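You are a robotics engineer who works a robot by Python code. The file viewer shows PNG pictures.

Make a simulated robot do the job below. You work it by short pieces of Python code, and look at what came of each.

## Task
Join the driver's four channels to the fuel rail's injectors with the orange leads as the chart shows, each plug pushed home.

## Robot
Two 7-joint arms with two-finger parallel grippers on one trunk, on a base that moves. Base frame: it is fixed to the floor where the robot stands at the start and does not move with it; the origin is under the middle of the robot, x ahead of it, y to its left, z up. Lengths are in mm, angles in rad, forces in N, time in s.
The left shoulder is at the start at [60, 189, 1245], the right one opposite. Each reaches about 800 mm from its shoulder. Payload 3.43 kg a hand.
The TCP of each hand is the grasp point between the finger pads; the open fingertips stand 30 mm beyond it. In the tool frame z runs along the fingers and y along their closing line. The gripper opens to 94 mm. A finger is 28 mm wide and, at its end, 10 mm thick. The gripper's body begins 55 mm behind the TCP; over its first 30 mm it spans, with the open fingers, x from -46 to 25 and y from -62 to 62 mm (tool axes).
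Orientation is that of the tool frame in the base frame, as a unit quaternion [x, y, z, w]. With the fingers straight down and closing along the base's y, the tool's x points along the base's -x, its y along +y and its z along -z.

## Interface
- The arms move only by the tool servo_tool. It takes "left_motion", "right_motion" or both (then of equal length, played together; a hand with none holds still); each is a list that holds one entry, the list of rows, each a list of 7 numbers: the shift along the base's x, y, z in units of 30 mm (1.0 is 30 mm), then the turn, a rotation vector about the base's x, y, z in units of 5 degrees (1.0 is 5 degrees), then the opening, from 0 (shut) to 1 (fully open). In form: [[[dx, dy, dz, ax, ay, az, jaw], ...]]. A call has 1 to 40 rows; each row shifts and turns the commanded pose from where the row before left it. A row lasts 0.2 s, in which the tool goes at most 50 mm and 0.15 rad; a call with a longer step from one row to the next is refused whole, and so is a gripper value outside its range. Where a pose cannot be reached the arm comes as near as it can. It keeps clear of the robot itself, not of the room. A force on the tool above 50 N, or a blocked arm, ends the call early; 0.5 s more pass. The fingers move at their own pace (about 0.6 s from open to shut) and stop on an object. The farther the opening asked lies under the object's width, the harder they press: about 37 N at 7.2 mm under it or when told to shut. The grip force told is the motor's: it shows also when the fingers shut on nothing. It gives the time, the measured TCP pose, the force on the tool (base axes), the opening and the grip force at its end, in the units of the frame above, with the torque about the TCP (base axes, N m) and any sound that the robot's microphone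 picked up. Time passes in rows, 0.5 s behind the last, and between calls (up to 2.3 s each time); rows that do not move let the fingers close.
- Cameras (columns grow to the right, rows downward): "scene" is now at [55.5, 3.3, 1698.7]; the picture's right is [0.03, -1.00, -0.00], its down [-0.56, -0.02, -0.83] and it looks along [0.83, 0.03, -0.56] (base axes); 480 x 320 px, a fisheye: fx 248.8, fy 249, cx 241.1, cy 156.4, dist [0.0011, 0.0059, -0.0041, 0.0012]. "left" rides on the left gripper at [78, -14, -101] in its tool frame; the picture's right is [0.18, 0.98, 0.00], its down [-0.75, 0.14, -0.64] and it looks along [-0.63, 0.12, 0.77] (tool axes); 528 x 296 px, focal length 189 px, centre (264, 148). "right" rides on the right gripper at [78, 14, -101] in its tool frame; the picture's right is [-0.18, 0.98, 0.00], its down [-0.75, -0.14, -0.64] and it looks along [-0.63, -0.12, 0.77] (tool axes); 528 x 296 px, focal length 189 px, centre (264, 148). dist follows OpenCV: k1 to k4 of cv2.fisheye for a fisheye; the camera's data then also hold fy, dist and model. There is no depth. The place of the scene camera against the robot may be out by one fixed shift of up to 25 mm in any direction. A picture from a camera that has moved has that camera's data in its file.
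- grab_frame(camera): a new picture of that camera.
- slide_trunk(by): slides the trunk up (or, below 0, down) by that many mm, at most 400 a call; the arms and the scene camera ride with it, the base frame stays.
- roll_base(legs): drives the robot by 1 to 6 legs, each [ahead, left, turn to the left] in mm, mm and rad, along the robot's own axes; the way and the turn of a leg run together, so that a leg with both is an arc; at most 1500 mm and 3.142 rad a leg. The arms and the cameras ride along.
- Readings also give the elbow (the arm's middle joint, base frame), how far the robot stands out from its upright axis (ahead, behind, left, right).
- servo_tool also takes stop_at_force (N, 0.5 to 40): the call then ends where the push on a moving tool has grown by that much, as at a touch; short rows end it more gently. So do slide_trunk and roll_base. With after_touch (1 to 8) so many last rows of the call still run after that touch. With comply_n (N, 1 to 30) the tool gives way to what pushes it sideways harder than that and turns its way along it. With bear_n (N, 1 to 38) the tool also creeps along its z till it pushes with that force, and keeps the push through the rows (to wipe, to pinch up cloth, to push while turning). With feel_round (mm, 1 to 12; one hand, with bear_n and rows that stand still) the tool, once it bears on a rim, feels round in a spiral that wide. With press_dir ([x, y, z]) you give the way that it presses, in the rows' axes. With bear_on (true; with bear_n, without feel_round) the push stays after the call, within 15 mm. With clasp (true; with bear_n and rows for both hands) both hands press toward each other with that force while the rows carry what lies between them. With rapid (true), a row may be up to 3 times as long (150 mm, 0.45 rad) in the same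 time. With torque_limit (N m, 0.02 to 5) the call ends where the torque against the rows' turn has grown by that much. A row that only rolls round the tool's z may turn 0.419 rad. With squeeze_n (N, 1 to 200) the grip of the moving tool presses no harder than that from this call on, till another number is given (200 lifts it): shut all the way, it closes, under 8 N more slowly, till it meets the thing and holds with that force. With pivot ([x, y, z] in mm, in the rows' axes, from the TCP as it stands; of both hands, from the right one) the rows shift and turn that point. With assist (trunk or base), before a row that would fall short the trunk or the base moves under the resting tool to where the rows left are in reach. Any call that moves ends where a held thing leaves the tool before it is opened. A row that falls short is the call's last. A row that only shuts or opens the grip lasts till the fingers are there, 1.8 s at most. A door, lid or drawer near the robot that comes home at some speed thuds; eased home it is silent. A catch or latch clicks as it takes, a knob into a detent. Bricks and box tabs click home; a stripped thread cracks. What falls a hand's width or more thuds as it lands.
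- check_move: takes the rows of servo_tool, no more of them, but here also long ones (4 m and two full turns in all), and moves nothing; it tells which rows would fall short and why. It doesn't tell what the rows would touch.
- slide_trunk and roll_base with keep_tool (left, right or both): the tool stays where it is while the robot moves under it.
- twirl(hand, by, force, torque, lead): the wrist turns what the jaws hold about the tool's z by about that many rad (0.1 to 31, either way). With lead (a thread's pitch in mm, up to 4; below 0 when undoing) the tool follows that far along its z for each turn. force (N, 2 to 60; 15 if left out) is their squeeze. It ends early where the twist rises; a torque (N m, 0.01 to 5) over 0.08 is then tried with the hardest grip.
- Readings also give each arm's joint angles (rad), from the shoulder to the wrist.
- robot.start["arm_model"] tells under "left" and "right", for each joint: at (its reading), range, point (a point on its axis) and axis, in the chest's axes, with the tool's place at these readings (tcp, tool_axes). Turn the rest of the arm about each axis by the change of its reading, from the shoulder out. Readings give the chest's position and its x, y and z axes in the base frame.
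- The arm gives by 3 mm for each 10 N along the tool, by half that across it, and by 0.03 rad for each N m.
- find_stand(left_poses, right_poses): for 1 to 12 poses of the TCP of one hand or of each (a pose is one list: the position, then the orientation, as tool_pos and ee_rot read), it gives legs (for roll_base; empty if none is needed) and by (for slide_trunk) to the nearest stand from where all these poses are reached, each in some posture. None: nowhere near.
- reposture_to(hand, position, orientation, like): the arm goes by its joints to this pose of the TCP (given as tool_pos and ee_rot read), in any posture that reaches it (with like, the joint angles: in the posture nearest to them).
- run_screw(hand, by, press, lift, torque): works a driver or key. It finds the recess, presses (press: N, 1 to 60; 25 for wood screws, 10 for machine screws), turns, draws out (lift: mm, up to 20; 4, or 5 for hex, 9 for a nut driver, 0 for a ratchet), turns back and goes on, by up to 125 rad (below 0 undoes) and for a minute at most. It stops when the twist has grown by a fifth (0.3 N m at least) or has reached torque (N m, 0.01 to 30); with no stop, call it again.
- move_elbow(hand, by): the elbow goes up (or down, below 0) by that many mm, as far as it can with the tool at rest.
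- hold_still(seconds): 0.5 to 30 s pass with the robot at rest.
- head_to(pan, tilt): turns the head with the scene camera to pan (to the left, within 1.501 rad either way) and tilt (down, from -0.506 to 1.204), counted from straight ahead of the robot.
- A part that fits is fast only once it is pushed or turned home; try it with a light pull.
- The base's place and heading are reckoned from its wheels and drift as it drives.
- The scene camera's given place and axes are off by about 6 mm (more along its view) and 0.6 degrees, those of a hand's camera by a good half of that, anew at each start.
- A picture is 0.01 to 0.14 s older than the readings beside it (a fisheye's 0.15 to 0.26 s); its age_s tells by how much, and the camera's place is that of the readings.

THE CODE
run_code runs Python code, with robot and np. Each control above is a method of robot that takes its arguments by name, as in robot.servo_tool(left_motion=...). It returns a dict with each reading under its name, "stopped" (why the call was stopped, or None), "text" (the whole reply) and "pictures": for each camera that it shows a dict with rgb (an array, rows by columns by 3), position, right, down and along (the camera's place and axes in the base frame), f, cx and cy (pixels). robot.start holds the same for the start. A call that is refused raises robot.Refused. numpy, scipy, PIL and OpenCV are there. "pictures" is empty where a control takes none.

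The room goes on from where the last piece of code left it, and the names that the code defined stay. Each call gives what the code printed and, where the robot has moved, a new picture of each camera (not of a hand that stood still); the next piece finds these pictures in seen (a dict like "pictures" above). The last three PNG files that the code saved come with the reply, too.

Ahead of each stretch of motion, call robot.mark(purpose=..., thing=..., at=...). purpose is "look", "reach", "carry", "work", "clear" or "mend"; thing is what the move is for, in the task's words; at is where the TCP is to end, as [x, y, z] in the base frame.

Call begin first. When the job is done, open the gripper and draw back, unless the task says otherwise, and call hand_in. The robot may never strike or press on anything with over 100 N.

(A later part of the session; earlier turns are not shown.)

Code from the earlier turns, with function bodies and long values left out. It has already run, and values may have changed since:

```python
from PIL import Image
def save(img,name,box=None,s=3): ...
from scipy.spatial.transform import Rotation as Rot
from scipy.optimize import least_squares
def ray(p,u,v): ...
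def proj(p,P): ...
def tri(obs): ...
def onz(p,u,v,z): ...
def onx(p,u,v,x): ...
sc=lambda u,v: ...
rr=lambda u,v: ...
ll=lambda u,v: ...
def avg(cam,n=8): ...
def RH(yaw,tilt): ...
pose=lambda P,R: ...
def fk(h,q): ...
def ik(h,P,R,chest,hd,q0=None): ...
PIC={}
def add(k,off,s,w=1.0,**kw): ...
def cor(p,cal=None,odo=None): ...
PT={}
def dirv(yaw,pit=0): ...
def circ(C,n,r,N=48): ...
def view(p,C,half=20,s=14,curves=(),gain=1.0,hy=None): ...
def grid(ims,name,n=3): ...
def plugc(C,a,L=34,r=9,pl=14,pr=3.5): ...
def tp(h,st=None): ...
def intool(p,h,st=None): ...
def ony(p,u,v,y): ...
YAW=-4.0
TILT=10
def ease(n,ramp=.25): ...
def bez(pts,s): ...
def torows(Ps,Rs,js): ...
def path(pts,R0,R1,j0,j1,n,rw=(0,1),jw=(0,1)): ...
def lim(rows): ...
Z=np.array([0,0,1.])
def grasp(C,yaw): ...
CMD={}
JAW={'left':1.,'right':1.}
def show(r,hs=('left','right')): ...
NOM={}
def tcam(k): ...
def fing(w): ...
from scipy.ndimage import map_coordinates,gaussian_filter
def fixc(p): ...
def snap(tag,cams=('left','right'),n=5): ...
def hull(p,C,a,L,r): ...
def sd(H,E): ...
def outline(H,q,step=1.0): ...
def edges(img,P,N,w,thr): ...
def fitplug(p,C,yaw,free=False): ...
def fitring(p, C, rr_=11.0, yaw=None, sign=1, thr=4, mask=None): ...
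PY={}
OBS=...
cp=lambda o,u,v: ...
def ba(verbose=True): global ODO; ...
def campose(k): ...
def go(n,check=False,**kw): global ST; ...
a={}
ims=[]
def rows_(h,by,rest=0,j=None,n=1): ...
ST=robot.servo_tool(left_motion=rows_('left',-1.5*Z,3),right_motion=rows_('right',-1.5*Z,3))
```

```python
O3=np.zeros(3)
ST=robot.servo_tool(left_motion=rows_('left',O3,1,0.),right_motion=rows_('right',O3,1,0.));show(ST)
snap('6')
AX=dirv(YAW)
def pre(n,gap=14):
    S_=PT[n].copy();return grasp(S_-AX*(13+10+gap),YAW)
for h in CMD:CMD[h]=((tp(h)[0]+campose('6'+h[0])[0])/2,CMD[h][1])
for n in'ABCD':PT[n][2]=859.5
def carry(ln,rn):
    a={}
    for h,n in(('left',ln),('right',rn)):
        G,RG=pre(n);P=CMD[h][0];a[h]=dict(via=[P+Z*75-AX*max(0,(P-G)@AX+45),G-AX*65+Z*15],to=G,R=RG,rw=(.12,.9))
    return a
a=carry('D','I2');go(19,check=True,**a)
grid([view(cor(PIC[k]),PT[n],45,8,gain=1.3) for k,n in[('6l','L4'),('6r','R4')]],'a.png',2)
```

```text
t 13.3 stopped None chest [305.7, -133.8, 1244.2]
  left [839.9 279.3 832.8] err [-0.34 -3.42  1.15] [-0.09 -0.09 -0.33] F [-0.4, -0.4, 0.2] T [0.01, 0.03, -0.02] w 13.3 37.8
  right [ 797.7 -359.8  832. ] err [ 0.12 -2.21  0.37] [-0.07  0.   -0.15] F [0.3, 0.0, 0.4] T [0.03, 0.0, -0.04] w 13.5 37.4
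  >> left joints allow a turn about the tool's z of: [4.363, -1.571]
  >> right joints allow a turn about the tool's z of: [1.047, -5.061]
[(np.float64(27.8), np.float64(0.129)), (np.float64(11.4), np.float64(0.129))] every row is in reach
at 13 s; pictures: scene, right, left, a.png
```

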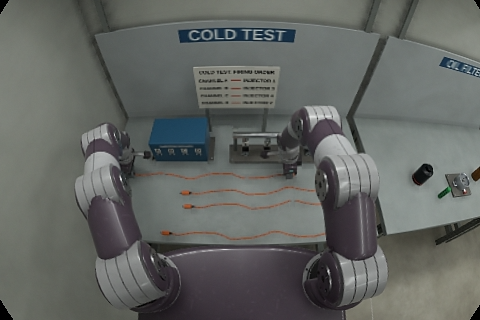

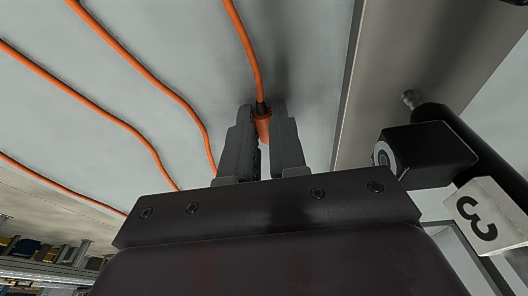

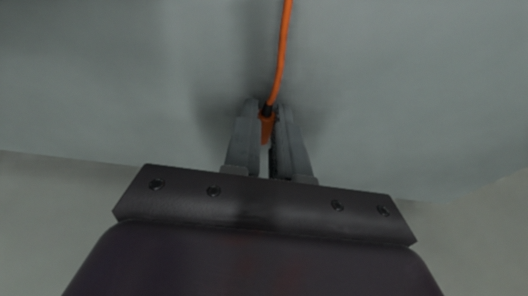

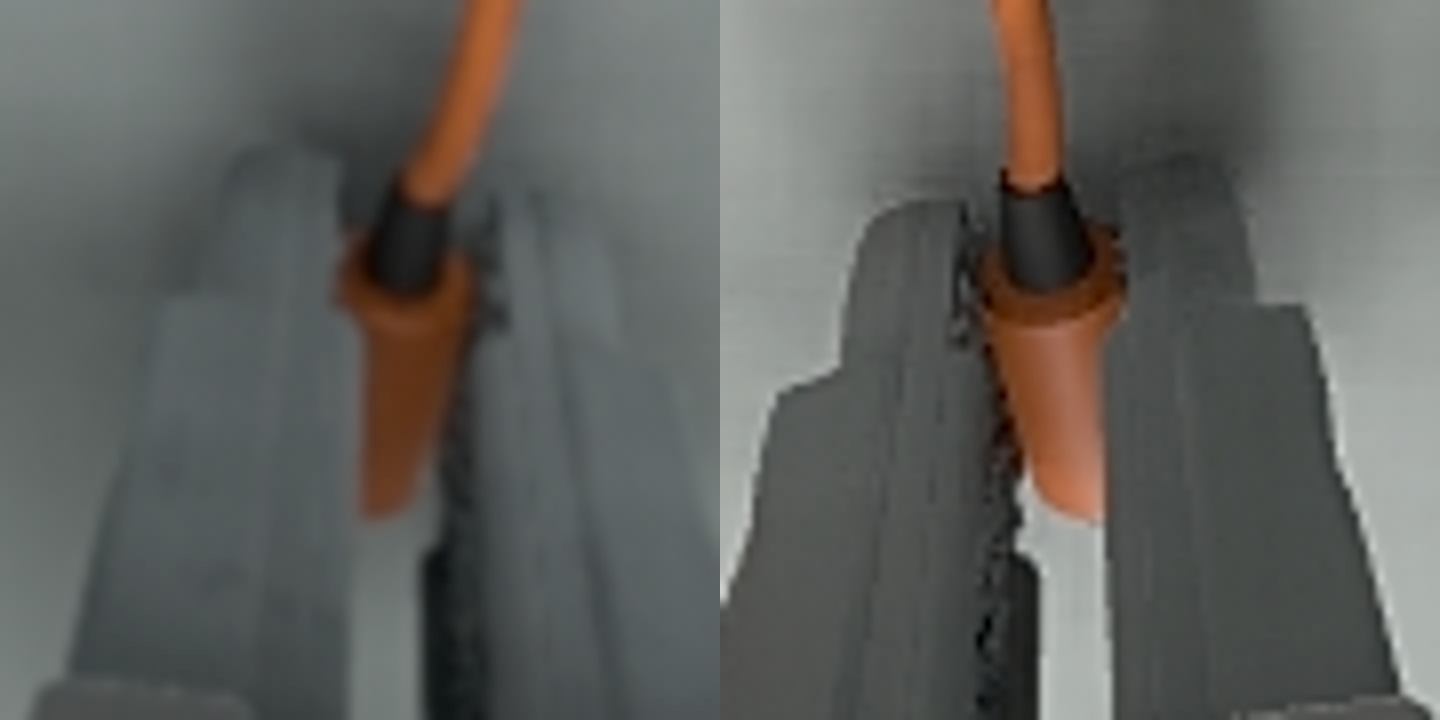

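```python
robot.mark(purpose="carry",thing="first orange lead, to channel D and injector 2",at=list(map(float,a['left']['to'])))
go(19,**a)
snap('7',('left','right','scene'))
def full(k,name,s=3,gain=1.4):
    Image.fromarray(view(cor(PIC[k]),[264,148],264,s,[circ(PT[n],AX,11) for n in['A','B','C','D','I1','I2','I3','I4'] if (PT[n]-PIC[k]['position'])@PIC[k]['along']>40],gain,148)).save(name)
full('7l','a.png');full('7r','b.png')
Image.fromarray(view(PIC['7s'],[230,175],150,5,hy=80)).save('c.png')
```

```text
t 17.5 stopped None chest [306.4, -135.6, 1244.6]
  left [840.5  -8.1 885.8] err [1.41 0.49 0.7 ] [-0.56 -0.2  -0.19] F [-0.4, 0.8, 0.0] T [0.03, 0.01, -0.01] w 13.3 37.4
  right [ 821.7 -277.   884.8] err [ 0.86 -2.8  -0.71] [-0.13  0.02  0.19] F [0.4, -0.3, 0.4] T [0.03, -0.02, -0.03] w 13.5 36.6
  >> left joints allow a turn about the tool's z of: [3.142, -2.967]
  >> right joints allow a turn about the tool's z of: [2.618, -3.316]
at 18 s; pictures: scene, right, left, a.png, b.png, c.png
```

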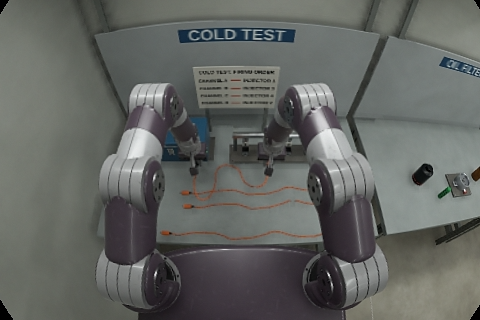

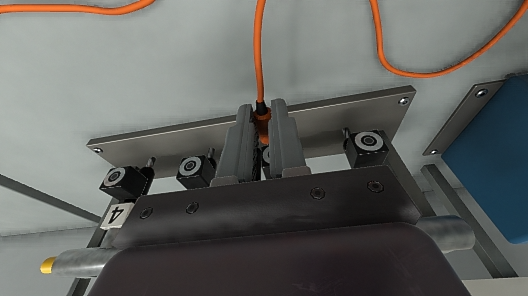

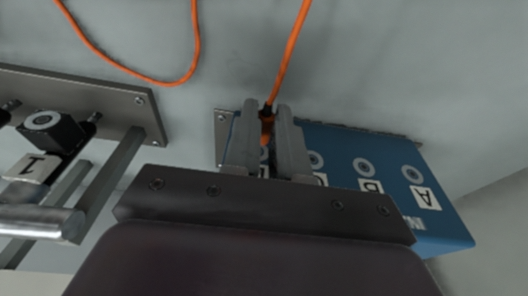

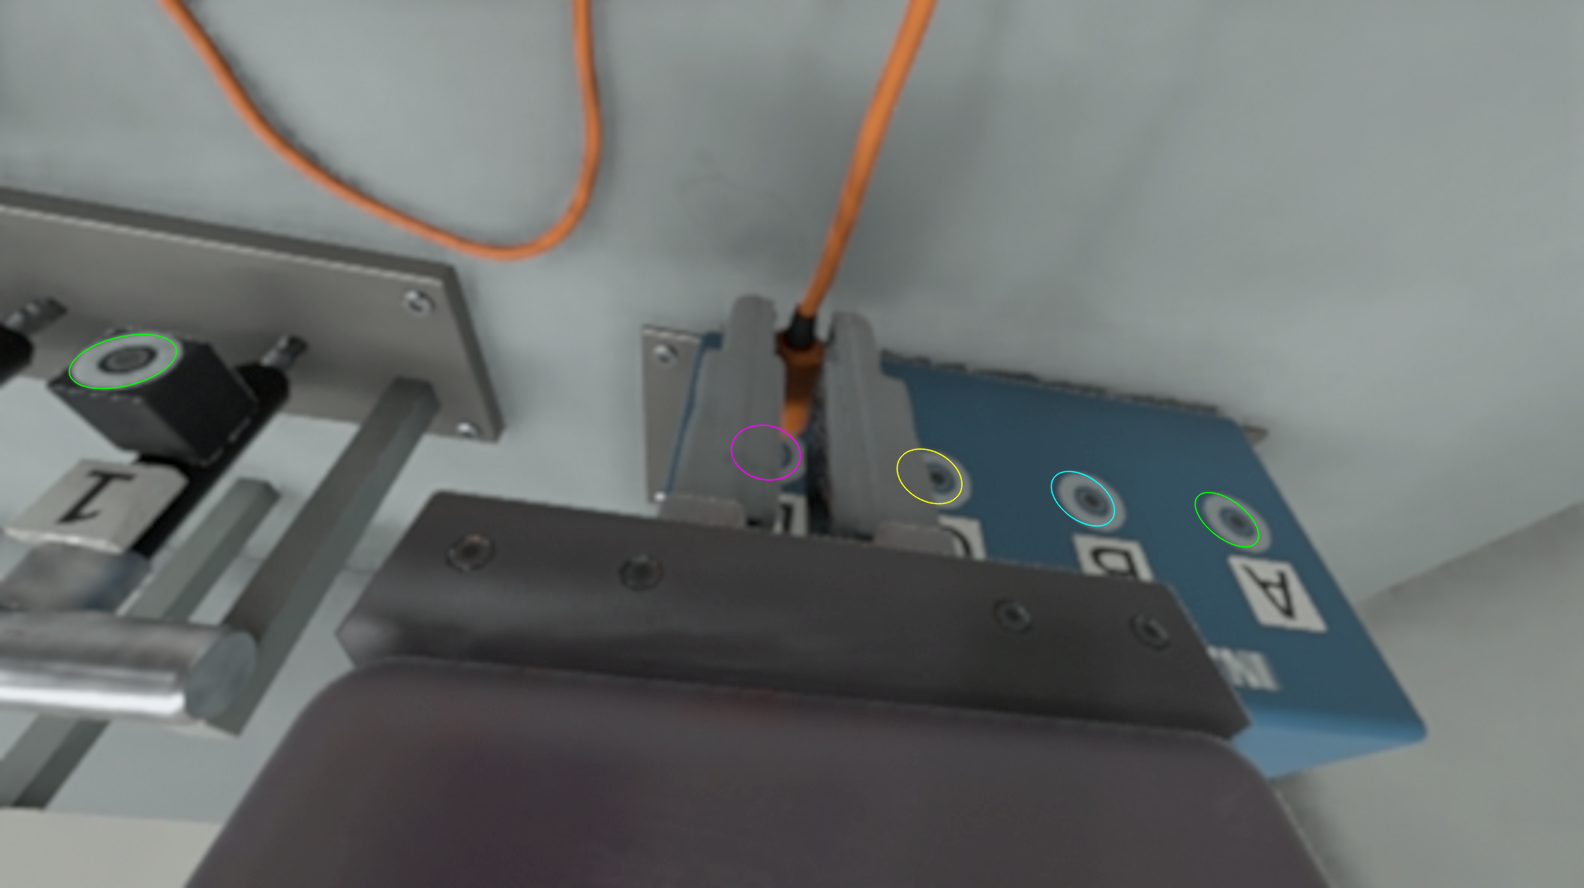

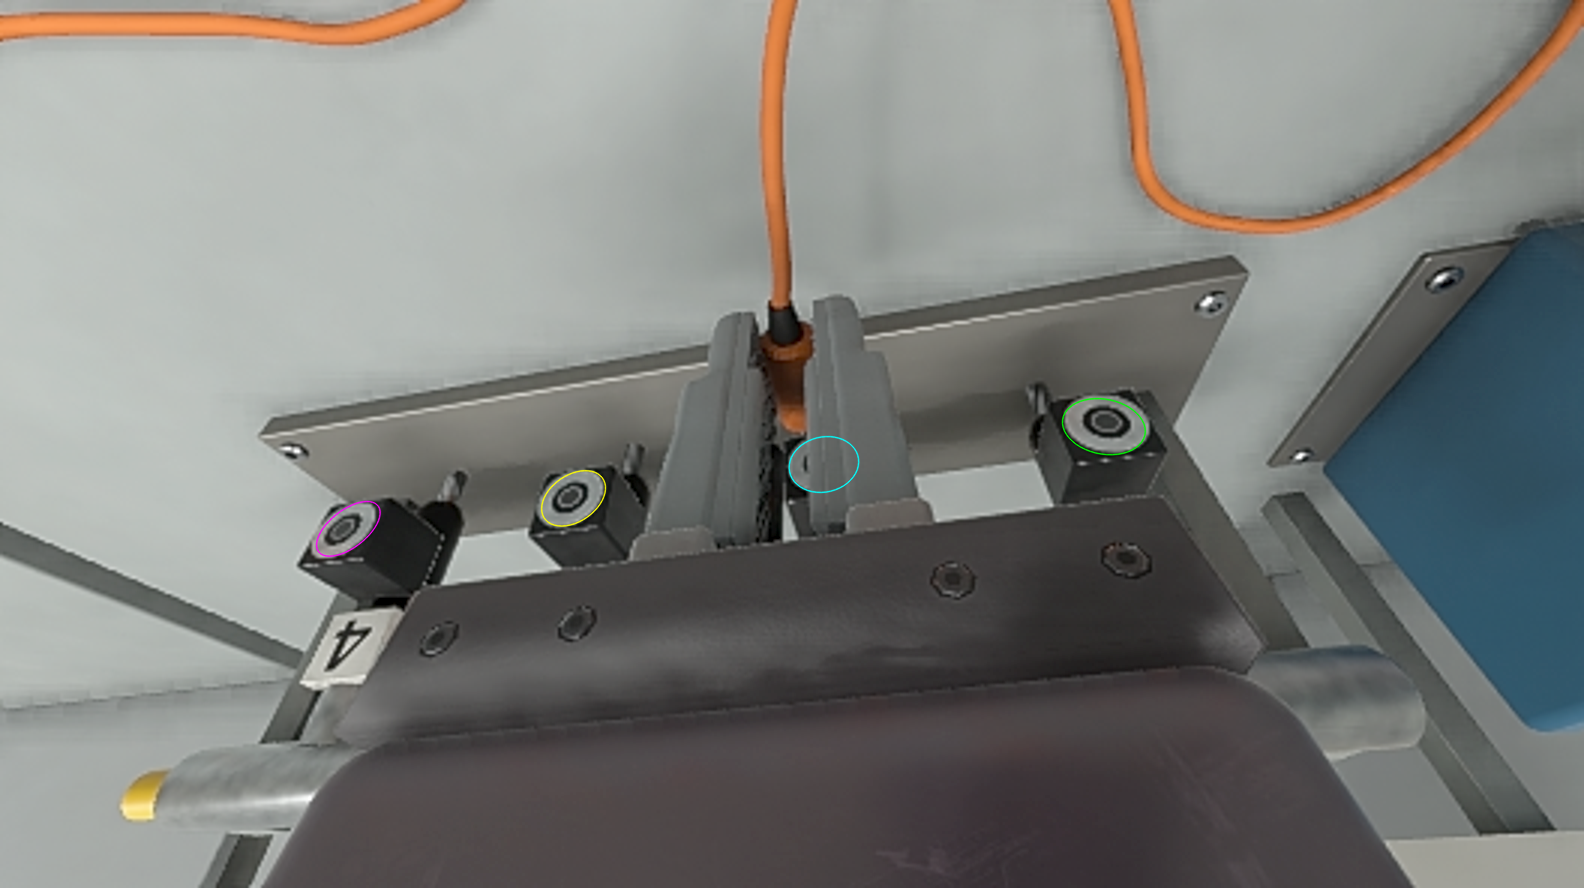

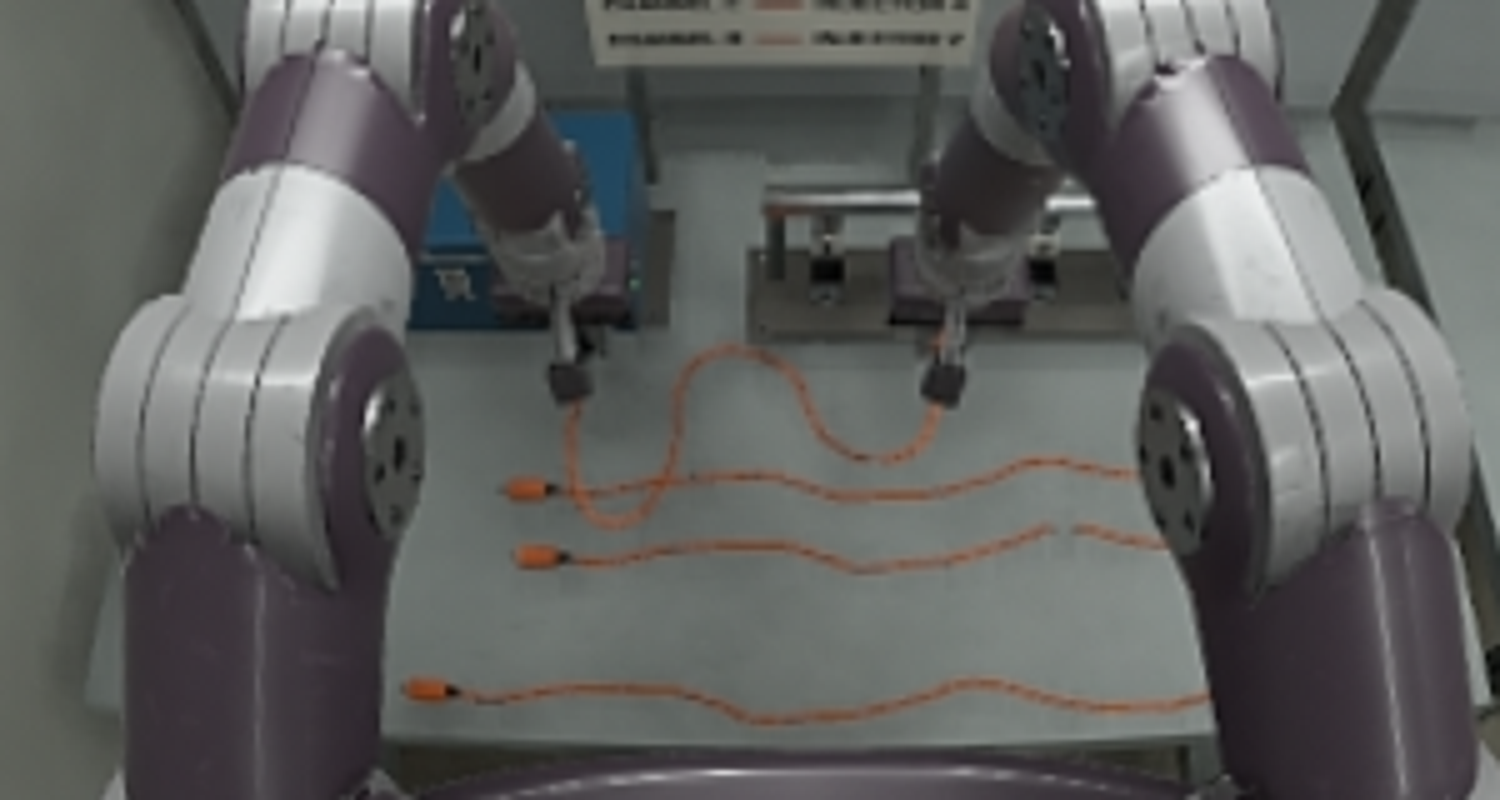

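```python
def pk(u,v,s=3):return (u+.5)/s-.5,(v+.5)/s-.5
ims=[];RO={}
for k,n,uv in[('7l','A',(1235,521)),('7l','B',(1090,500)),('7l','C',(937,478)),('7l','I1',(127,359)),('7r','I1',(1106,421)),('7r','I3',(571,496)),('7r','I4',(343,528))]:
    p=cor(PIC[k]);C=onz(p,*pk(*uv),860)
    f=fitring(p,C,10.7);g=fitring(p,C,5.7,sign=-1);print(k,n,pk(*uv),f,g);RO[k,n]=(f[1],g[1])
    ims.append(view(p,C,20,10,[circ(f[0],AX,10.7),circ(g[0],AX,5.7)],1.4))
grid(ims,'a.png',4)
```

```text
7l A (411.3333333333333, 173.33333333333334) (array([887.39, 142.31, 868.05]), array([411.85, 173.65]), 64, 0.13) (array([884.92, 139.64, 869.82]), array([411.89, 173.61]), 35, 0.1)
7l B (363.0, 166.33333333333334) (array([883.51,  91.21, 868.17]), array([363.41, 166.51]), 64, 0.1) (array([881.55,  89.75, 869.68]), array([363.46, 166.54]), 35, 0.07)
7l C (312.0, 159.0) (array([881.51,  41.27, 866.88]), array([312.02, 158.98]), 40, 0.13) (array([876.27,  39.01, 870.86]), array([311.88, 158.86]), 25, 0.12)
7l I1 (42.0, 119.33333333333333) (array([ 865.47, -181.57,  866.85]), array([ 42.4 , 119.44]), 90, 0.18) (array([ 866.81, -183.68,  865.59]), array([ 42.15, 119.34]), 47, 0.08)
7r I1 (368.3333333333333, 140.0) (array([ 865.91, -196.1 ,  864.97]), array([368.19, 140.32]), 76, 0.14) (array([ 858.27, -199.28,  870.66]), array([368.26, 140.15]), 43, 0.11)
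7r I3 (190.0, 165.0) (array([ 854.91, -356.65,  865.48]), array([189.7, 165.4]), 64, 0.12) (array([ 849.02, -352.08,  870.23]), array([189.59, 165.3 ]), 36, 0.1)
7r I4 (114.0, 175.66666666666666) (array([ 851.15, -439.32,  864.32]), array([114.16, 176.07]), 59, 0.2) (array([ 841.65, -425.49,  872.29]), array([113.89, 175.92]), 36, 0.12)
at 18 s; pictures: a.png
```

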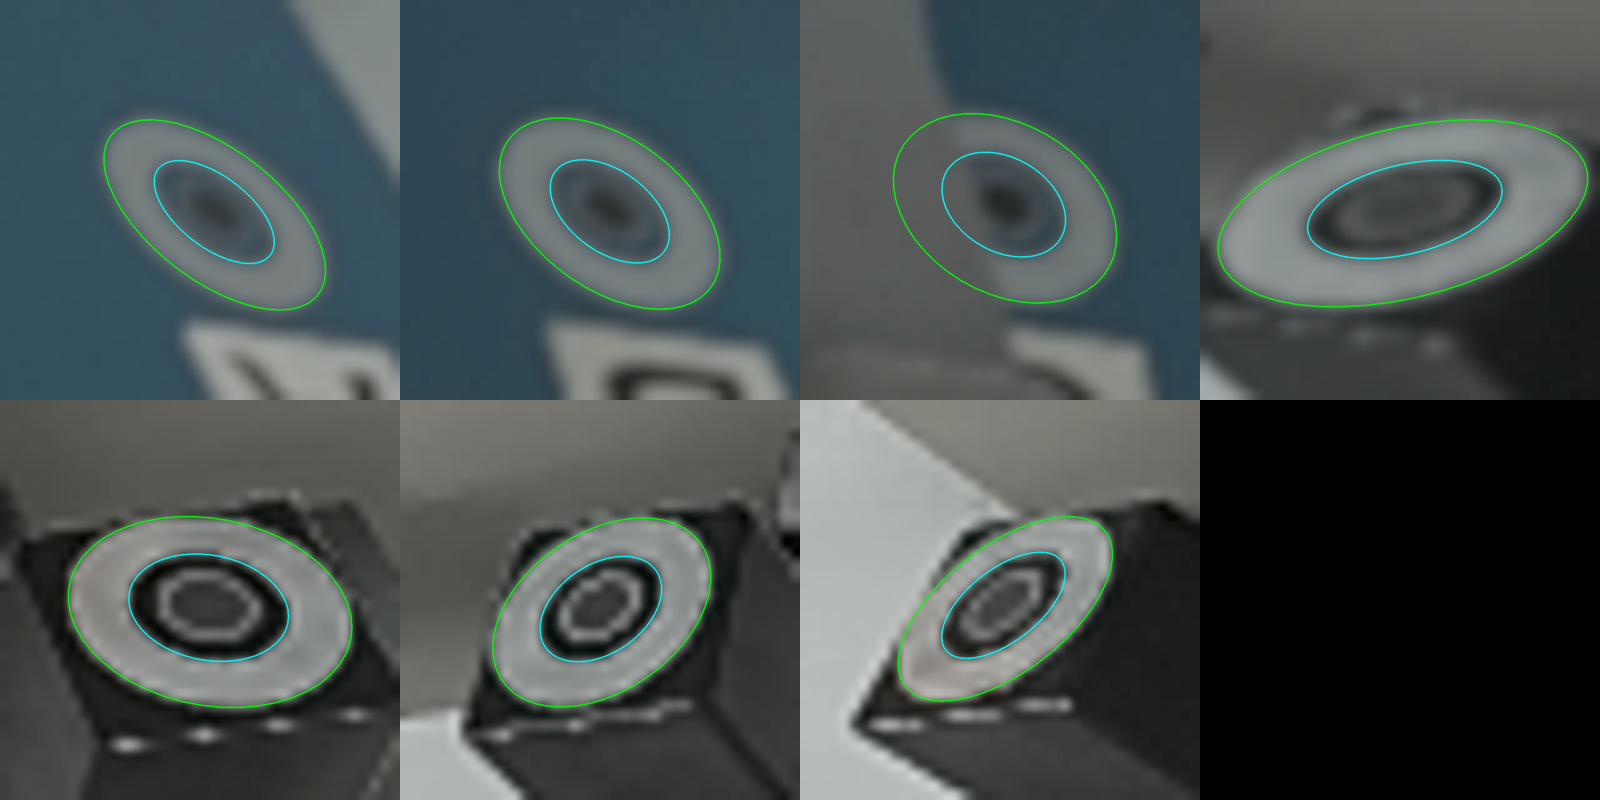

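```python
for (k,n),(f,g) in RO.items():OBS.append((k,n,*((f+g)/2),2.5))
add('7l',(0,0),3,1.0,s1=(418,302),s2=(664,353),s3=(660,498))
add('7r',(0,0),3,1.0,s1=(1211,303),s2=(1444,279),s3=(1301,456))
for k,n in[('1l','A'),('1l','I1'),('1l','I2'),('1r','I1'),('1r','I2'),('3r','I3')]:
    f=fitring(cor(PIC[k]),PT[n],11.2);print(k,n,f,[o[2:4] for o in OBS if o[:2]==(k,n)])
    OBS=[o for o in OBS if o[:2]!=(k,n)]+[(k,n,*f[1],2)]
for k,n in[('4l','L4'),('4r','R4')]:
    f=fitplug(cor(PIC[k]),PT[n],PY[n],True);OBS.append((k,n,*proj(cor(PIC[k]),f[0]),1.5))
ba()
```

```text
1l A (array([890.04, 152.28, 867.62]), array([222.39, 139.92]), 22, 0.11) [(222.2, 140.2)]
1l I1 (array([ 859.94, -172.59,  878.15]), array([ 62.42, 115.97]), 35, 0.25) [(62.6, 116.2)]
1l I2 (array([ 852.5 , -248.77,  880.29]), array([ 18.42, 109.13]), 38, 0.36) [(18.0, 109.4)]
1r I1 (array([ 883.01, -184.52,  850.58]), array([468.35, 142.19]), 30, 0.18) [(468.6, 142.2)]
1r I2 (array([ 875.79, -271.06,  851.98]), array([431.  , 146.98]), 28, 0.11) [(431.2, 147.0)]
3r I3 (array([ 862.05, -362.44,  858.02]), array([357.86,  94.04]), 68, 0.32) [(np.float64(358.0625), np.float64(93.9375))]
scene [ 3.12  0.59 -2.74] [0.1  0.27 0.57]
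left [-0.57  0.78  1.09] [ 0.01 -0.1  -0.16]
right [-0.59  0.35  1.9 ] [-0.08  0.1   0.16]
odo [-6.31  5.15  0.11] fing [-0.01  0.43 -0.03] rms 0.2510968294801161
A [896.74 150.53 859.36]
B [893.07  96.58 859.37]
C [889.41  42.63 859.38]
D [885.75 -11.33 859.38]
I1 [ 872.67 -193.38  860.27]
I2 [ 867.19 -277.06  860.28]
I3 [ 861.72 -360.74  860.28]
I4 [ 856.26 -444.38  860.27]
L1 [585.84 114.34 808.45]
L2 [688.12  33.71 808.45]
L3 [744.69  44.54 808.49]
L4 [840.92 292.29 808.42]
R1 [ 538.64 -545.79  808.45]
R2 [ 663.09 -627.11  808.44]
R3 [ 720.39 -616.62  808.44]
R4 [ 797.66 -367.1   808.41]
boxL [904.26 179.43 920.96]
boxR [891.14 -45.69 925.29]
cA [1032.65 -167.74 1093.59]
cB [1032.76 -167.89 1056.44]
cC [1032.14 -167.32 1019.66]
cD [1032.04 -166.86  982.61]
cap [ 885.88 -505.96  932.6 ]
railL [ 911.43 -146.38  931.52]
s1 [ 880.83 -140.18  811.32]
s2 [898.54 -57.21 804.33]
s3 [998.68 -64.74 805.46]
yaw [np.float64(-3.8833813879544303), np.float64(-3.739153435417744)]
0l [ 0.1  -0.14 -0.12 -0.04  0.02  0.07]
0r [ 0.08 -0.1   0.34  0.05 -0.07 -0.07]
0s [ 0.08 -0.05 -0.02  0.03  0.06  0.03]
1l [ 0.3   0.01 -0.08 -0.02 -0.01  0.04]
1r [-0.29 -0.   -0.09 -0.01  0.04 -0.  ]
1s [-0.08  0.05  0.02 -0.02 -0.04  0.  ]
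3l [ 0.04 -0.09 -0.03  0.01  0.    0.  ]
3r [ 0.4   0.08 -0.78 -0.05  0.05  0.04]
4l [-0.11  0.41  0.05 -0.04 -0.01 -0.  ]
4r [-1.06 -0.11 -0.    0.01 -0.1  -0.01]
7l [-1.18 -0.46  0.21  0.12 -0.13 -0.11]
7r [ 0.26  0.38  0.57 -0.02  0.06 -0.  ]
at 18 s; pictures: none, as the robot has not moved
```

```python
YAW=-3.85;AX=dirv(YAW);SIDE=dirv(YAW+90)
def wcam(k,P,R):
    t=tcam(k);return dict(t,position=P+R.apply(t['position']),right=R.apply(t['right']),down=R.apply(t['down']),along=R.apply(t['along']))
def locate(k,ob):
    h=PIC[k]['cam'];Pa,Ra=tp(h,PIC[k]['st']);Pb,Rb=campose(k);P=(Pa+Pb)/2;R=Rot.concatenate([Ra,Rb]).mean()
    def f(x):
        c=wcam(k,P+x[:3],Rot.from_rotvec(x[3:])*R)
        return np.r_[np.ravel([(proj(c,PT[n])-[u,v])*w/.4 for n,u,v,w in ob]),x[:3]/1.5,x[3:]/.003]
    s=least_squares(f,np.zeros(6),x_scale='jac');x=s.x
    print(k,'read',Pa,'cam',Pb,'fit',P+x[:3],np.degrees(x[3:]),'res',s.fun[:2*len(ob)]);return P+x[:3],Rot.from_rotvec(x[3:])*R
asz=lambda v:np.array([v@AX,v@SIDE,v[2]])
LOC={}
for k,n in(('7l','D'),('7r','I2')):
    h=PIC[k]['cam']
    for ob in([o[1:] for o in OBS if o[0]==k and o[1][0] in('ABCD' if h=='left' else 'I')],[o[1:] for o in OBS if o[0]==k]):
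        P,R=locate(k,ob);LOC[h]=(P,R);Q=R*RH(YAW,TILT).inv();tip=P+Q.apply(AX*33.5-Z*24.7);print('  socket - tip',asz(PT[n]-tip),'rot err',asz(np.degrees(Q.as_rotvec())))
R0=RH(0,TILT).inv()
def inhand(fw=10.5,dn=24.7):
    return [R0.apply(c) for c in plugc(np.array([fw,0,-dn]),dirv(0),26,7,10,2.5)]
grid([view(tcam(k),[0,0,25],36,10,inhand(),1.5) for k in('6l','6r','7l','7r')],'a.png',2)
```

```text
7l read [840.5  -8.1 885.8] cam [840.59  -6.79 886.68] fit [840.59  -8.33 885.78] [-0.05  0.01  0.02] res [ 0.05 -0.09 -0.06 -0.11 -0.05  0.17]
  socket - tip [11.64  0.44 -1.86] rot err [-0.51 -0.26 -0.3 ]
7l read [840.5  -8.1 885.8] cam [840.59  -6.79 886.68] fit [840.43  -8.45 886.09] [-0.09  0.11  0.01] res [-0.13  0.09 -0.01 -0.06  0.37  0.1   0.16  0.39 -0.29 -1.16 -1.2  -0.38  0.03 -0.19]
  socket - tip [11.84  0.6  -2.11] rot err [-0.56 -0.16 -0.31]
7r read [ 821.7 -277.   884.8] cam [ 820.42 -275.93  884.26] fit [ 821.28 -275.72  884.22] [ 0.04 -0.   -0.01] res [ 0.    0.03  0.08  0.01 -0.03 -0.06]
  socket - tip [12.42  1.8   0.79] rot err [-0.11  0.06 -0.02]
7r read [ 821.7 -277.   884.8] cam [ 820.42 -275.93  884.26] fit [ 821.27 -275.74  884.22] [0.03 0.02 0.  ] res [ 0.11  0.45  0.15  0.01 -0.06 -0.22 -0.3  -0.28 -0.15 -0.85  0.01  0.36]
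  socket - tip [12.45  1.82  0.81] rot err [-0.11  0.08 -0.01]
at 18 s; pictures: a.png
```

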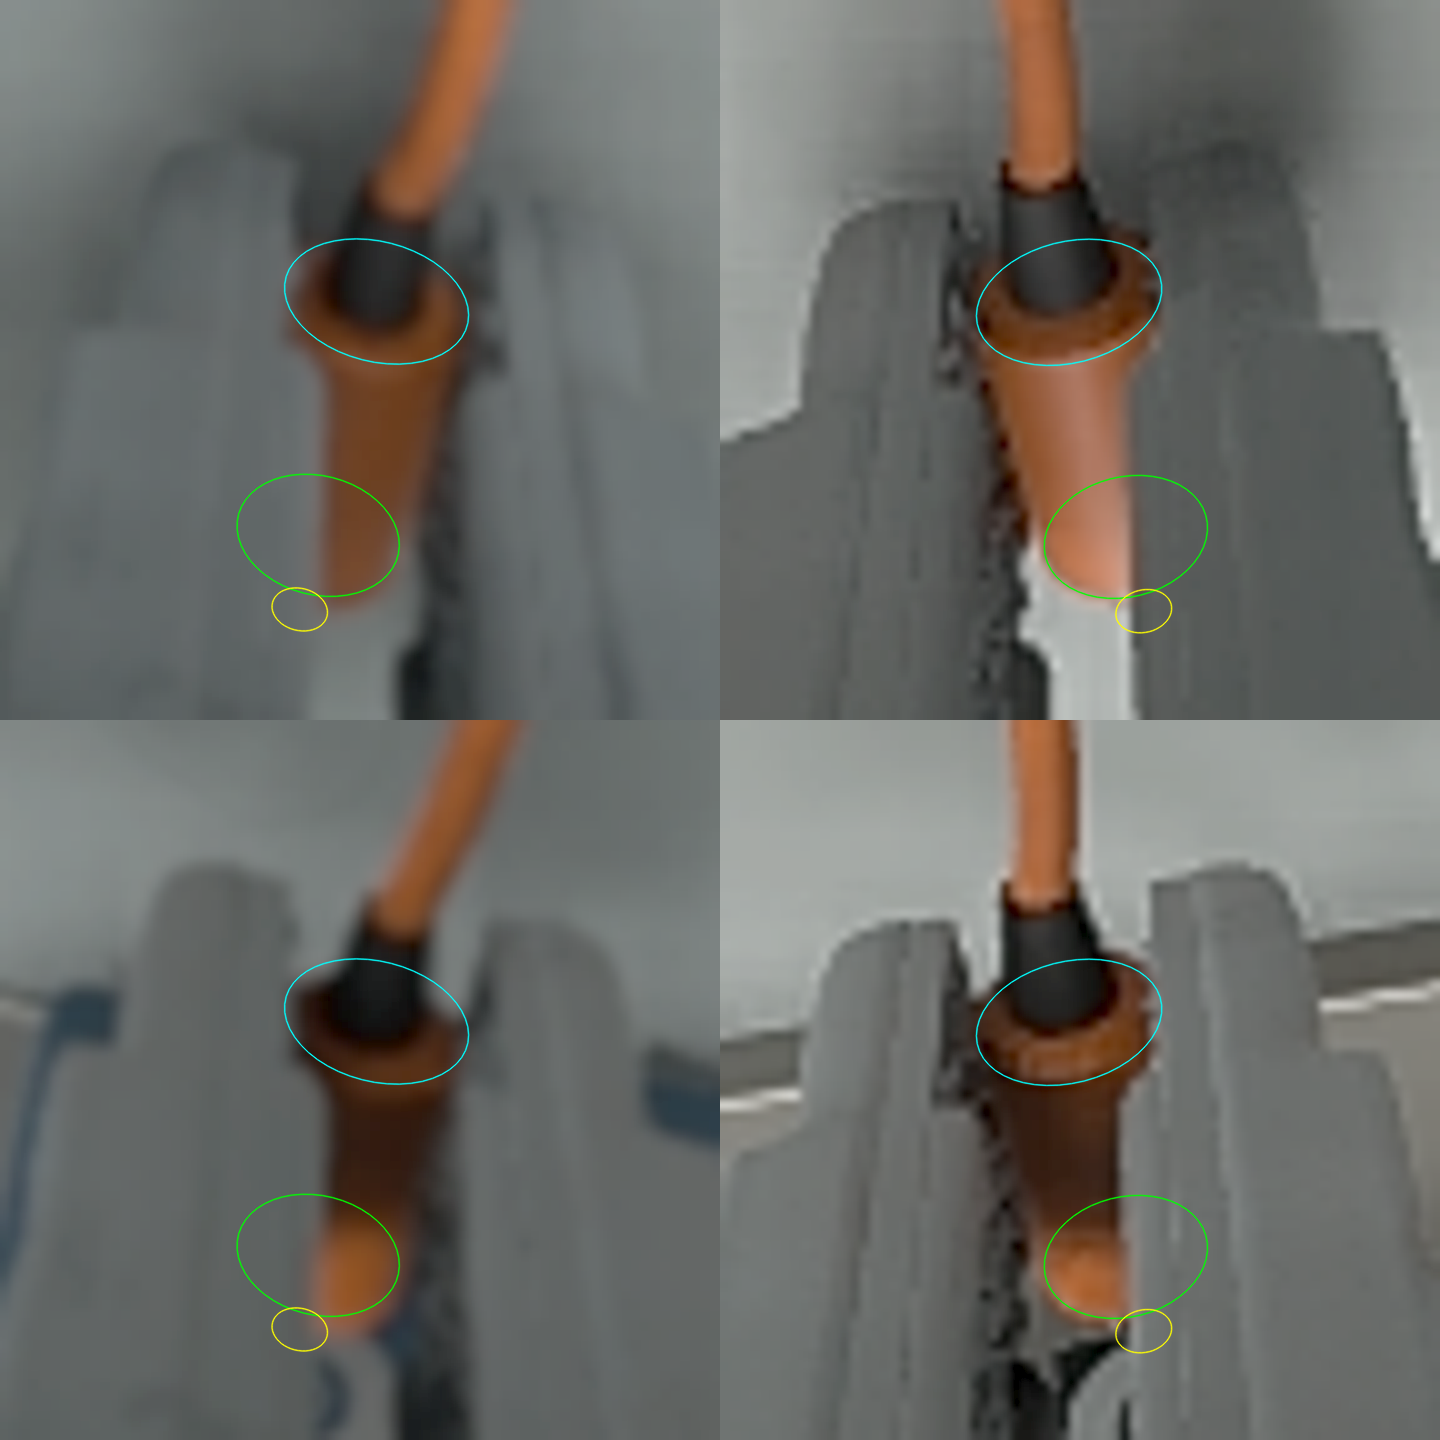

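```python
def push(h,off,depth=12,F=12,rot=O3):
    global ST
    j=JAW[h];first=AX*(off[0]-5)+SIDE*off[1]+Z*off[2];n=int(round((5+depth)/2))
    rows=[[*map(float,first/60),*map(float,np.array(rot)/10),j]]*2+[[*map(float,AX*(5+depth)/n/30),0,0,0,j]]*n
    P0_=tp(h)[0];ST=robot.servo_tool(**{h+'_motion':[rows]},stop_at_force=F);CMD[h]=(tp(h)[0],CMD[h][1]);show(ST,[h])
    print('moved',asz(tp(h)[0]-P0_),'F',asz(np.array(ST[h+'_contact_force'])))
home=lambda n:list(map(float,PT[n]-AX*23.5+Z*24.7))
robot.mark(purpose="work",thing="plug into injector 2",at=home('I2'))
push('right',[12.2,2.1,.8])
snap('8',['right'])
def rings(k,names):
    p=cor(PIC[k]);ob=[]
    for n in names:
        g=p['rgb'][...,0].astype(float);best=None
        ins=proj(p,circ(PT[n],AX,8.8));o1=proj(p,circ(PT[n],AX,5.2));o2=proj(p,circ(PT[n],AX,12.5));val=lambda q,d:map_coordinates(g,[q[:,1]+d[1],q[:,0]+d[0]],order=1).mean()
        d=max(((i,j) for i in range(-7,8) for j in range(-7,8)),key=lambda d:val(ins,d)-.6*val(o1,d)-.4*val(o2,d))
        C=onz(p,*(proj(p,PT[n])+d),PT[n][2]);f=fitring(p,C,11.3);e=fitring(p,C,6.3,sign=-1);print('   ',n,f[1:],e[1:])
        ob.append((n,*((f[1]+e[1])/2),2.5))
    return ob
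def offset(k,n,names,fw=10.5,dn=24.7):
    P,R=locate(k,rings(k,names));Q=R*RH(YAW,TILT).inv();o=asz(PT[n]-P-Q.apply(AX*(23+fw)-Z*dn));print('  socket - tip',o,'rot err',asz(np.degrees(Q.as_rotvec())));LOC[PIC[k]['cam']]=(P,R);return o
offset('8r','I2',['I1','I3','I4'])
grid([view(tcam(k),[0,0,25],36,10,inhand(),1.5) for k in('7r','8r')],'a.png',2)
```

```text
t 20.2 stopped stopped in row 10 (right hand): the force on the tool changed by as much as was asked; the commanded pose now lies on the row's line, as far along as the tool got chest [305.1, -135.2, 1243.2]
  right [ 838.9 -275.1  885.6] err [0. 0. 0.] [-0.34 -0.09 -0.05] F [-1.8, -2.9, 2.6] T [-0.06, -0.02, -0.13] w 13.5 37.1
  >> right joints allow a turn about the tool's z of: [2.618, -3.316]
  >> stopped in row 10 (right hand): the force on the tool changed by as much as was asked; the commanded pose now lies on the row's line, as far along as the tool got
moved [17.03  3.05  0.8 ] F [-1.6  -3.01  2.6 ]
    I1 (array([369.83, 124.49]), 80, 0.15) (array([369.87, 124.38]), 45, 0.11)
    I3 (array([179.14, 153.27]), 66, 0.15) (array([179.01, 153.15]), 37, 0.09)
    I4 (array([ 99.84, 165.28]), 60, 0.22) (array([ 99.69, 165.07]), 37, 0.1)
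8r read [ 838.9 -275.1  885.6] cam [ 839.53 -275.99  886.55] fit [ 839.08 -274.54  886.15] [ 0.07 -0.   -0.  ] res [ 0.08  0.05 -0.09 -0.02  0.07 -0.05]
  socket - tip [-5.29 -0.35 -1.18] rot err [-0.27 -0.02 -0.28]
at 20 s; pictures: scene, right, a.png
```

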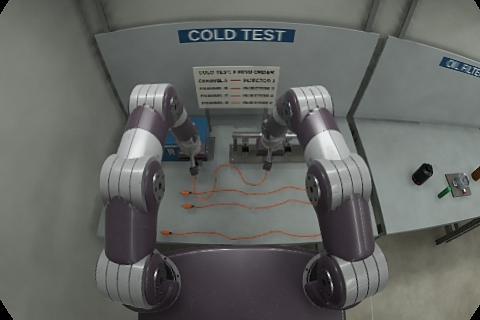

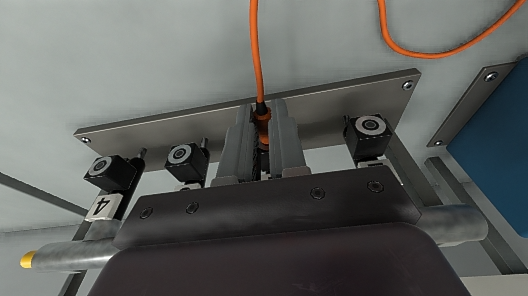

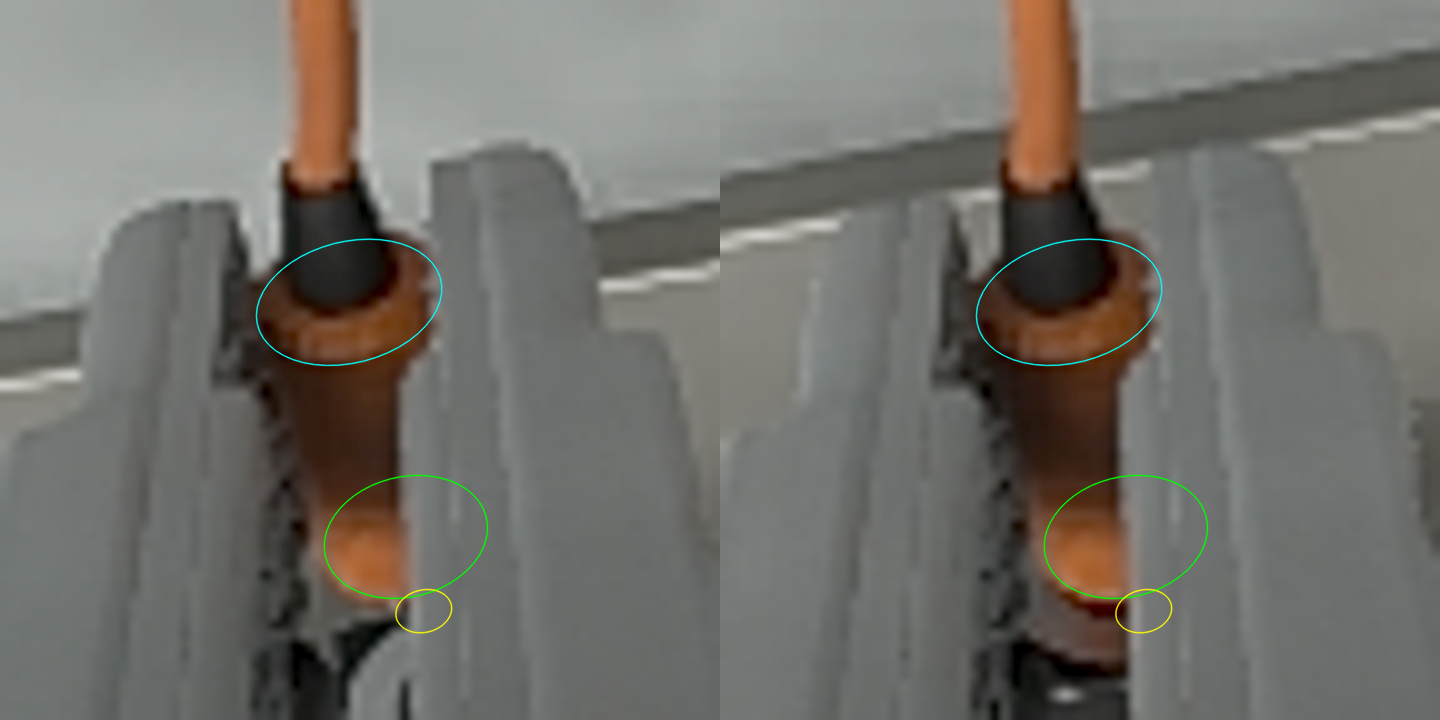

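```python
def press(h,by,F,n,rest=0):
    global ST
    P0_=tp(h)[0];ST=robot.servo_tool(**{h+'_motion':rows_(h,by,rest,n=n)},**({'stop_at_force':F} if F else {}));show(ST,[h])
    if ST['stopped']:CMD[h]=(tp(h)[0],CMD[h][1])
    print('moved',asz(tp(h)[0]-P0_),'F',asz(np.array(ST[h+'_contact_force'])))
press('right',AX*10-SIDE*.4+Z*.4,26,7)
snap('9',['right']);offset('9r','I2',['I1','I3','I4'])
grid([view(tcam(k),[0,0,25],36,10,inhand(),1.5) for k in('8r','9r')],'a.png',2)
```

```text
t 21.9 stopped None chest [302.6, -134.8, 1244.9]
  right [ 842.8 -276.1  886.9] err [-6.05  0.07  0.9 ] [-0.22  0.59  0.18] F [-14.6, 3.9, 4.8] T [0.08, 0.18, 0.06] w 13.5 37.3
  >> right joints allow a turn about the tool's z of: [2.618, -3.316]
  >> heard: snap
moved [ 3.96 -0.74  1.3 ] F [-14.83   2.91   4.8 ]
    I1 (array([370.92, 121.2 ]), 80, 0.18) (array([371.07, 121.03]), 46, 0.11)
    I3 (array([176.89, 150.43]), 67, 0.17) (array([176.78, 150.27]), 38, 0.1)
    I4 (array([ 95.82, 162.7 ]), 61, 0.19) (array([ 95.62, 162.54]), 38, 0.1)
9r read [ 842.8 -276.1  886.9] cam [ 843.43 -274.63  886.89] fit [ 843.13 -275.21  886.53] [ 0.07 -0.    0.  ] res [ 0.04  0.   -0.13  0.14  0.1  -0.17]
  socket - tip [-9.12 -0.18 -1.21] rot err [-0.15  0.58  0.02]
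at 22 s; pictures: scene, right, a.png
```

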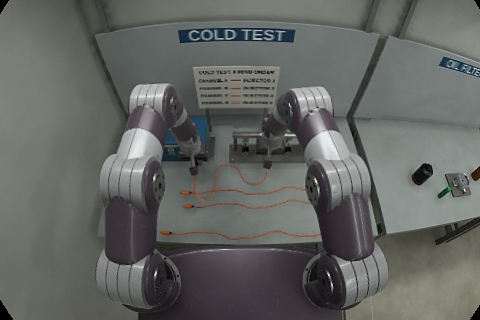

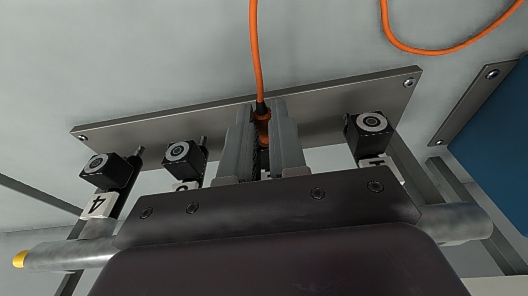

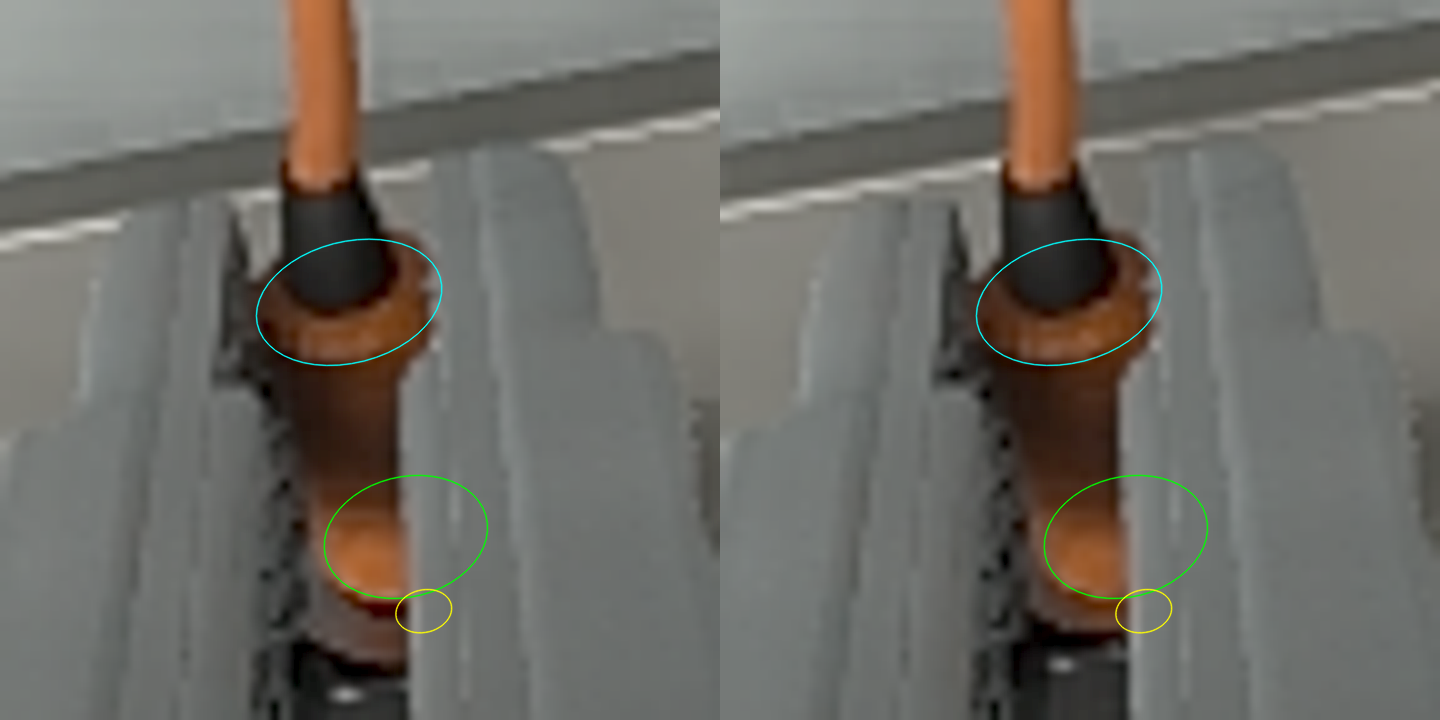

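```python
press('right',-AX*7.5+Z*.5,0,2,3);print(ST.get('right_mean force'))
snap('10');offset('10r','I2',['I1','I3','I4']);offL=offset('10l','D',['A','B','I1'],11.8)
```

```text
t 23.0 stopped None chest [307.0, -135.9, 1243.9]
  right [ 842.4 -276.1  886.5] err [ 1.03 -0.43  0.  ] [-0.23 -0.09  0.07] F [4.2, -1.2, -1.6] T [-0.02, -0.08, 0.0] w 13.5 37.3
  >> right joints allow a turn about the tool's z of: [2.618, -3.316]
moved [-0.4  -0.03 -0.4 ] F [ 4.27 -0.92 -1.6 ]
[2.74, -1.18, -0.21]
    I1 (array([370.95, 120.92]), 81, 0.15) (array([370.99, 120.86]), 46, 0.1)
    I3 (array([176.9 , 150.62]), 67, 0.19) (array([176.8 , 150.58]), 38, 0.13)
    I4 (array([ 95.96, 163.1 ]), 62, 0.22) (array([ 95.79, 162.9 ]), 38, 0.09)
10r read [ 842.4 -276.1  886.5] cam [ 843.96 -275.85  885.23] fit [ 842.86 -275.07  886.15] [ 0.12 -0.01  0.03] res [ 0.14  0.06 -0.31  0.03  0.21 -0.11]
  socket - tip [-9.15 -0.23 -1.25] rot err [-0.11 -0.14 -0.12]
    A (array([411.96, 173.37]), 64, 0.14) (array([412.09, 173.42]), 34, 0.07)
    B (array([363.51, 166.27]), 65, 0.12) (array([363.54, 166.19]), 35, 0.06)
    I1 (array([ 42.07, 119.04]), 90, 0.21) (array([ 41.83, 118.85]), 47, 0.06)
10l read [842.2  -8.  886.5] cam [840.5   -8.27 886.77] fit [840.8   -8.28 886.1 ] [-0.05  0.01  0.05] res [ 0.05 -0.06 -0.04 -0.05 -0.01  0.04]
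  socket - tip [10.14  0.43 -2.18] rot err [-0.59 -0.27 -0.33]
at 23 s; pictures: scene
```

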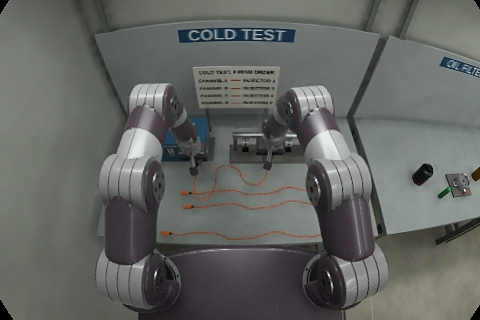

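```python
def push(h,off,depth=15.5,F=24,rot=O3,other=None):
    global ST
    j=JAW[h];first=AX*(off[0]-5)+SIDE*off[1]+Z*off[2];n=int(round((5+depth)/2.2))
    rows=[[*map(float,first/60),*map(float,np.array(rot)/10),j]]*2+[[*map(float,AX*(5+depth)/n/30),0,0,0,j]]*n
    mv={h+'_motion':[rows]}
    if other is not None:
        o='left' if h=='right' else 'right';JAW[o]=other;mv[o+'_motion']=[[[0,0,0,0,0,0,other]]*len(rows)]
    P0_=tp(h)[0];ST=robot.servo_tool(**mv,stop_at_force=F);CMD[h]=(tp(h)[0],CMD[h][1]);show(ST)
    print('moved',asz(tp(h)[0]-P0_),'F',asz(np.array(ST[h+'_contact_force'])))
robot.mark(purpose="work",thing="plug into channel D",at=home('D'))
push('left',[10.1,0,-1.0],rot=AX*.3+Z*.2,other=.3)
snap('11');offset('11l','D',['A','B','I1'],11.8)
grid([view(tcam(k),[0,0,25],36,10,inhand(),1.5) for k in('11l','11r')],'a.png',2)
```

```text
t 26.5 stopped None chest [301.7, -136.2, 1244.3]
  left [858.8 -10.6 886.9] err [0. 0. 0.] [-0.34  0.26  0.06] F [-15.7, 3.5, 8.1] T [0.06, 0.12, 0.04] w 13.2 37.2
  right [ 843.2 -276.4  887.6] err [ 1.83 -0.73  1.1 ] [-0.23 -0.09  0.07] F [0.3, -0.5, -0.2] T [0.0, -0.02, 0.0] w 28.6 0.0
  >> left joints allow a turn about the tool's z of: [3.142, -2.967]
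  >> right joints allow a turn about the tool's z of: [2.618, -3.316]
  >> heard: snap
moved [16.74 -1.48  0.4 ] F [-15.9    2.44   8.1 ]
    A (array([425.58, 163.91]), 67, 0.16) (array([425.64, 163.84]), 37, 0.09)
    B (array([374.08, 155.91]), 68, 0.11) (array([374.22, 155.91]), 37, 0.1)
    I1 (array([ 22.17, 101.44]), 101, 0.25) (array([ 22.15, 101.3 ]), 53, 0.09)
11l read [858.8 -10.6 886.9] cam [858.52  -9.71 886.77] fit [859.14  -9.47 885.72] [0.   0.   0.03] res [-0.06  0.05  0.06 -0.1   0.03  0.02]
  socket - tip [-8.03  0.12 -1.51] rot err [-0.36  0.22 -0.05]
at 27 s; pictures: scene, right, left, a.png
```

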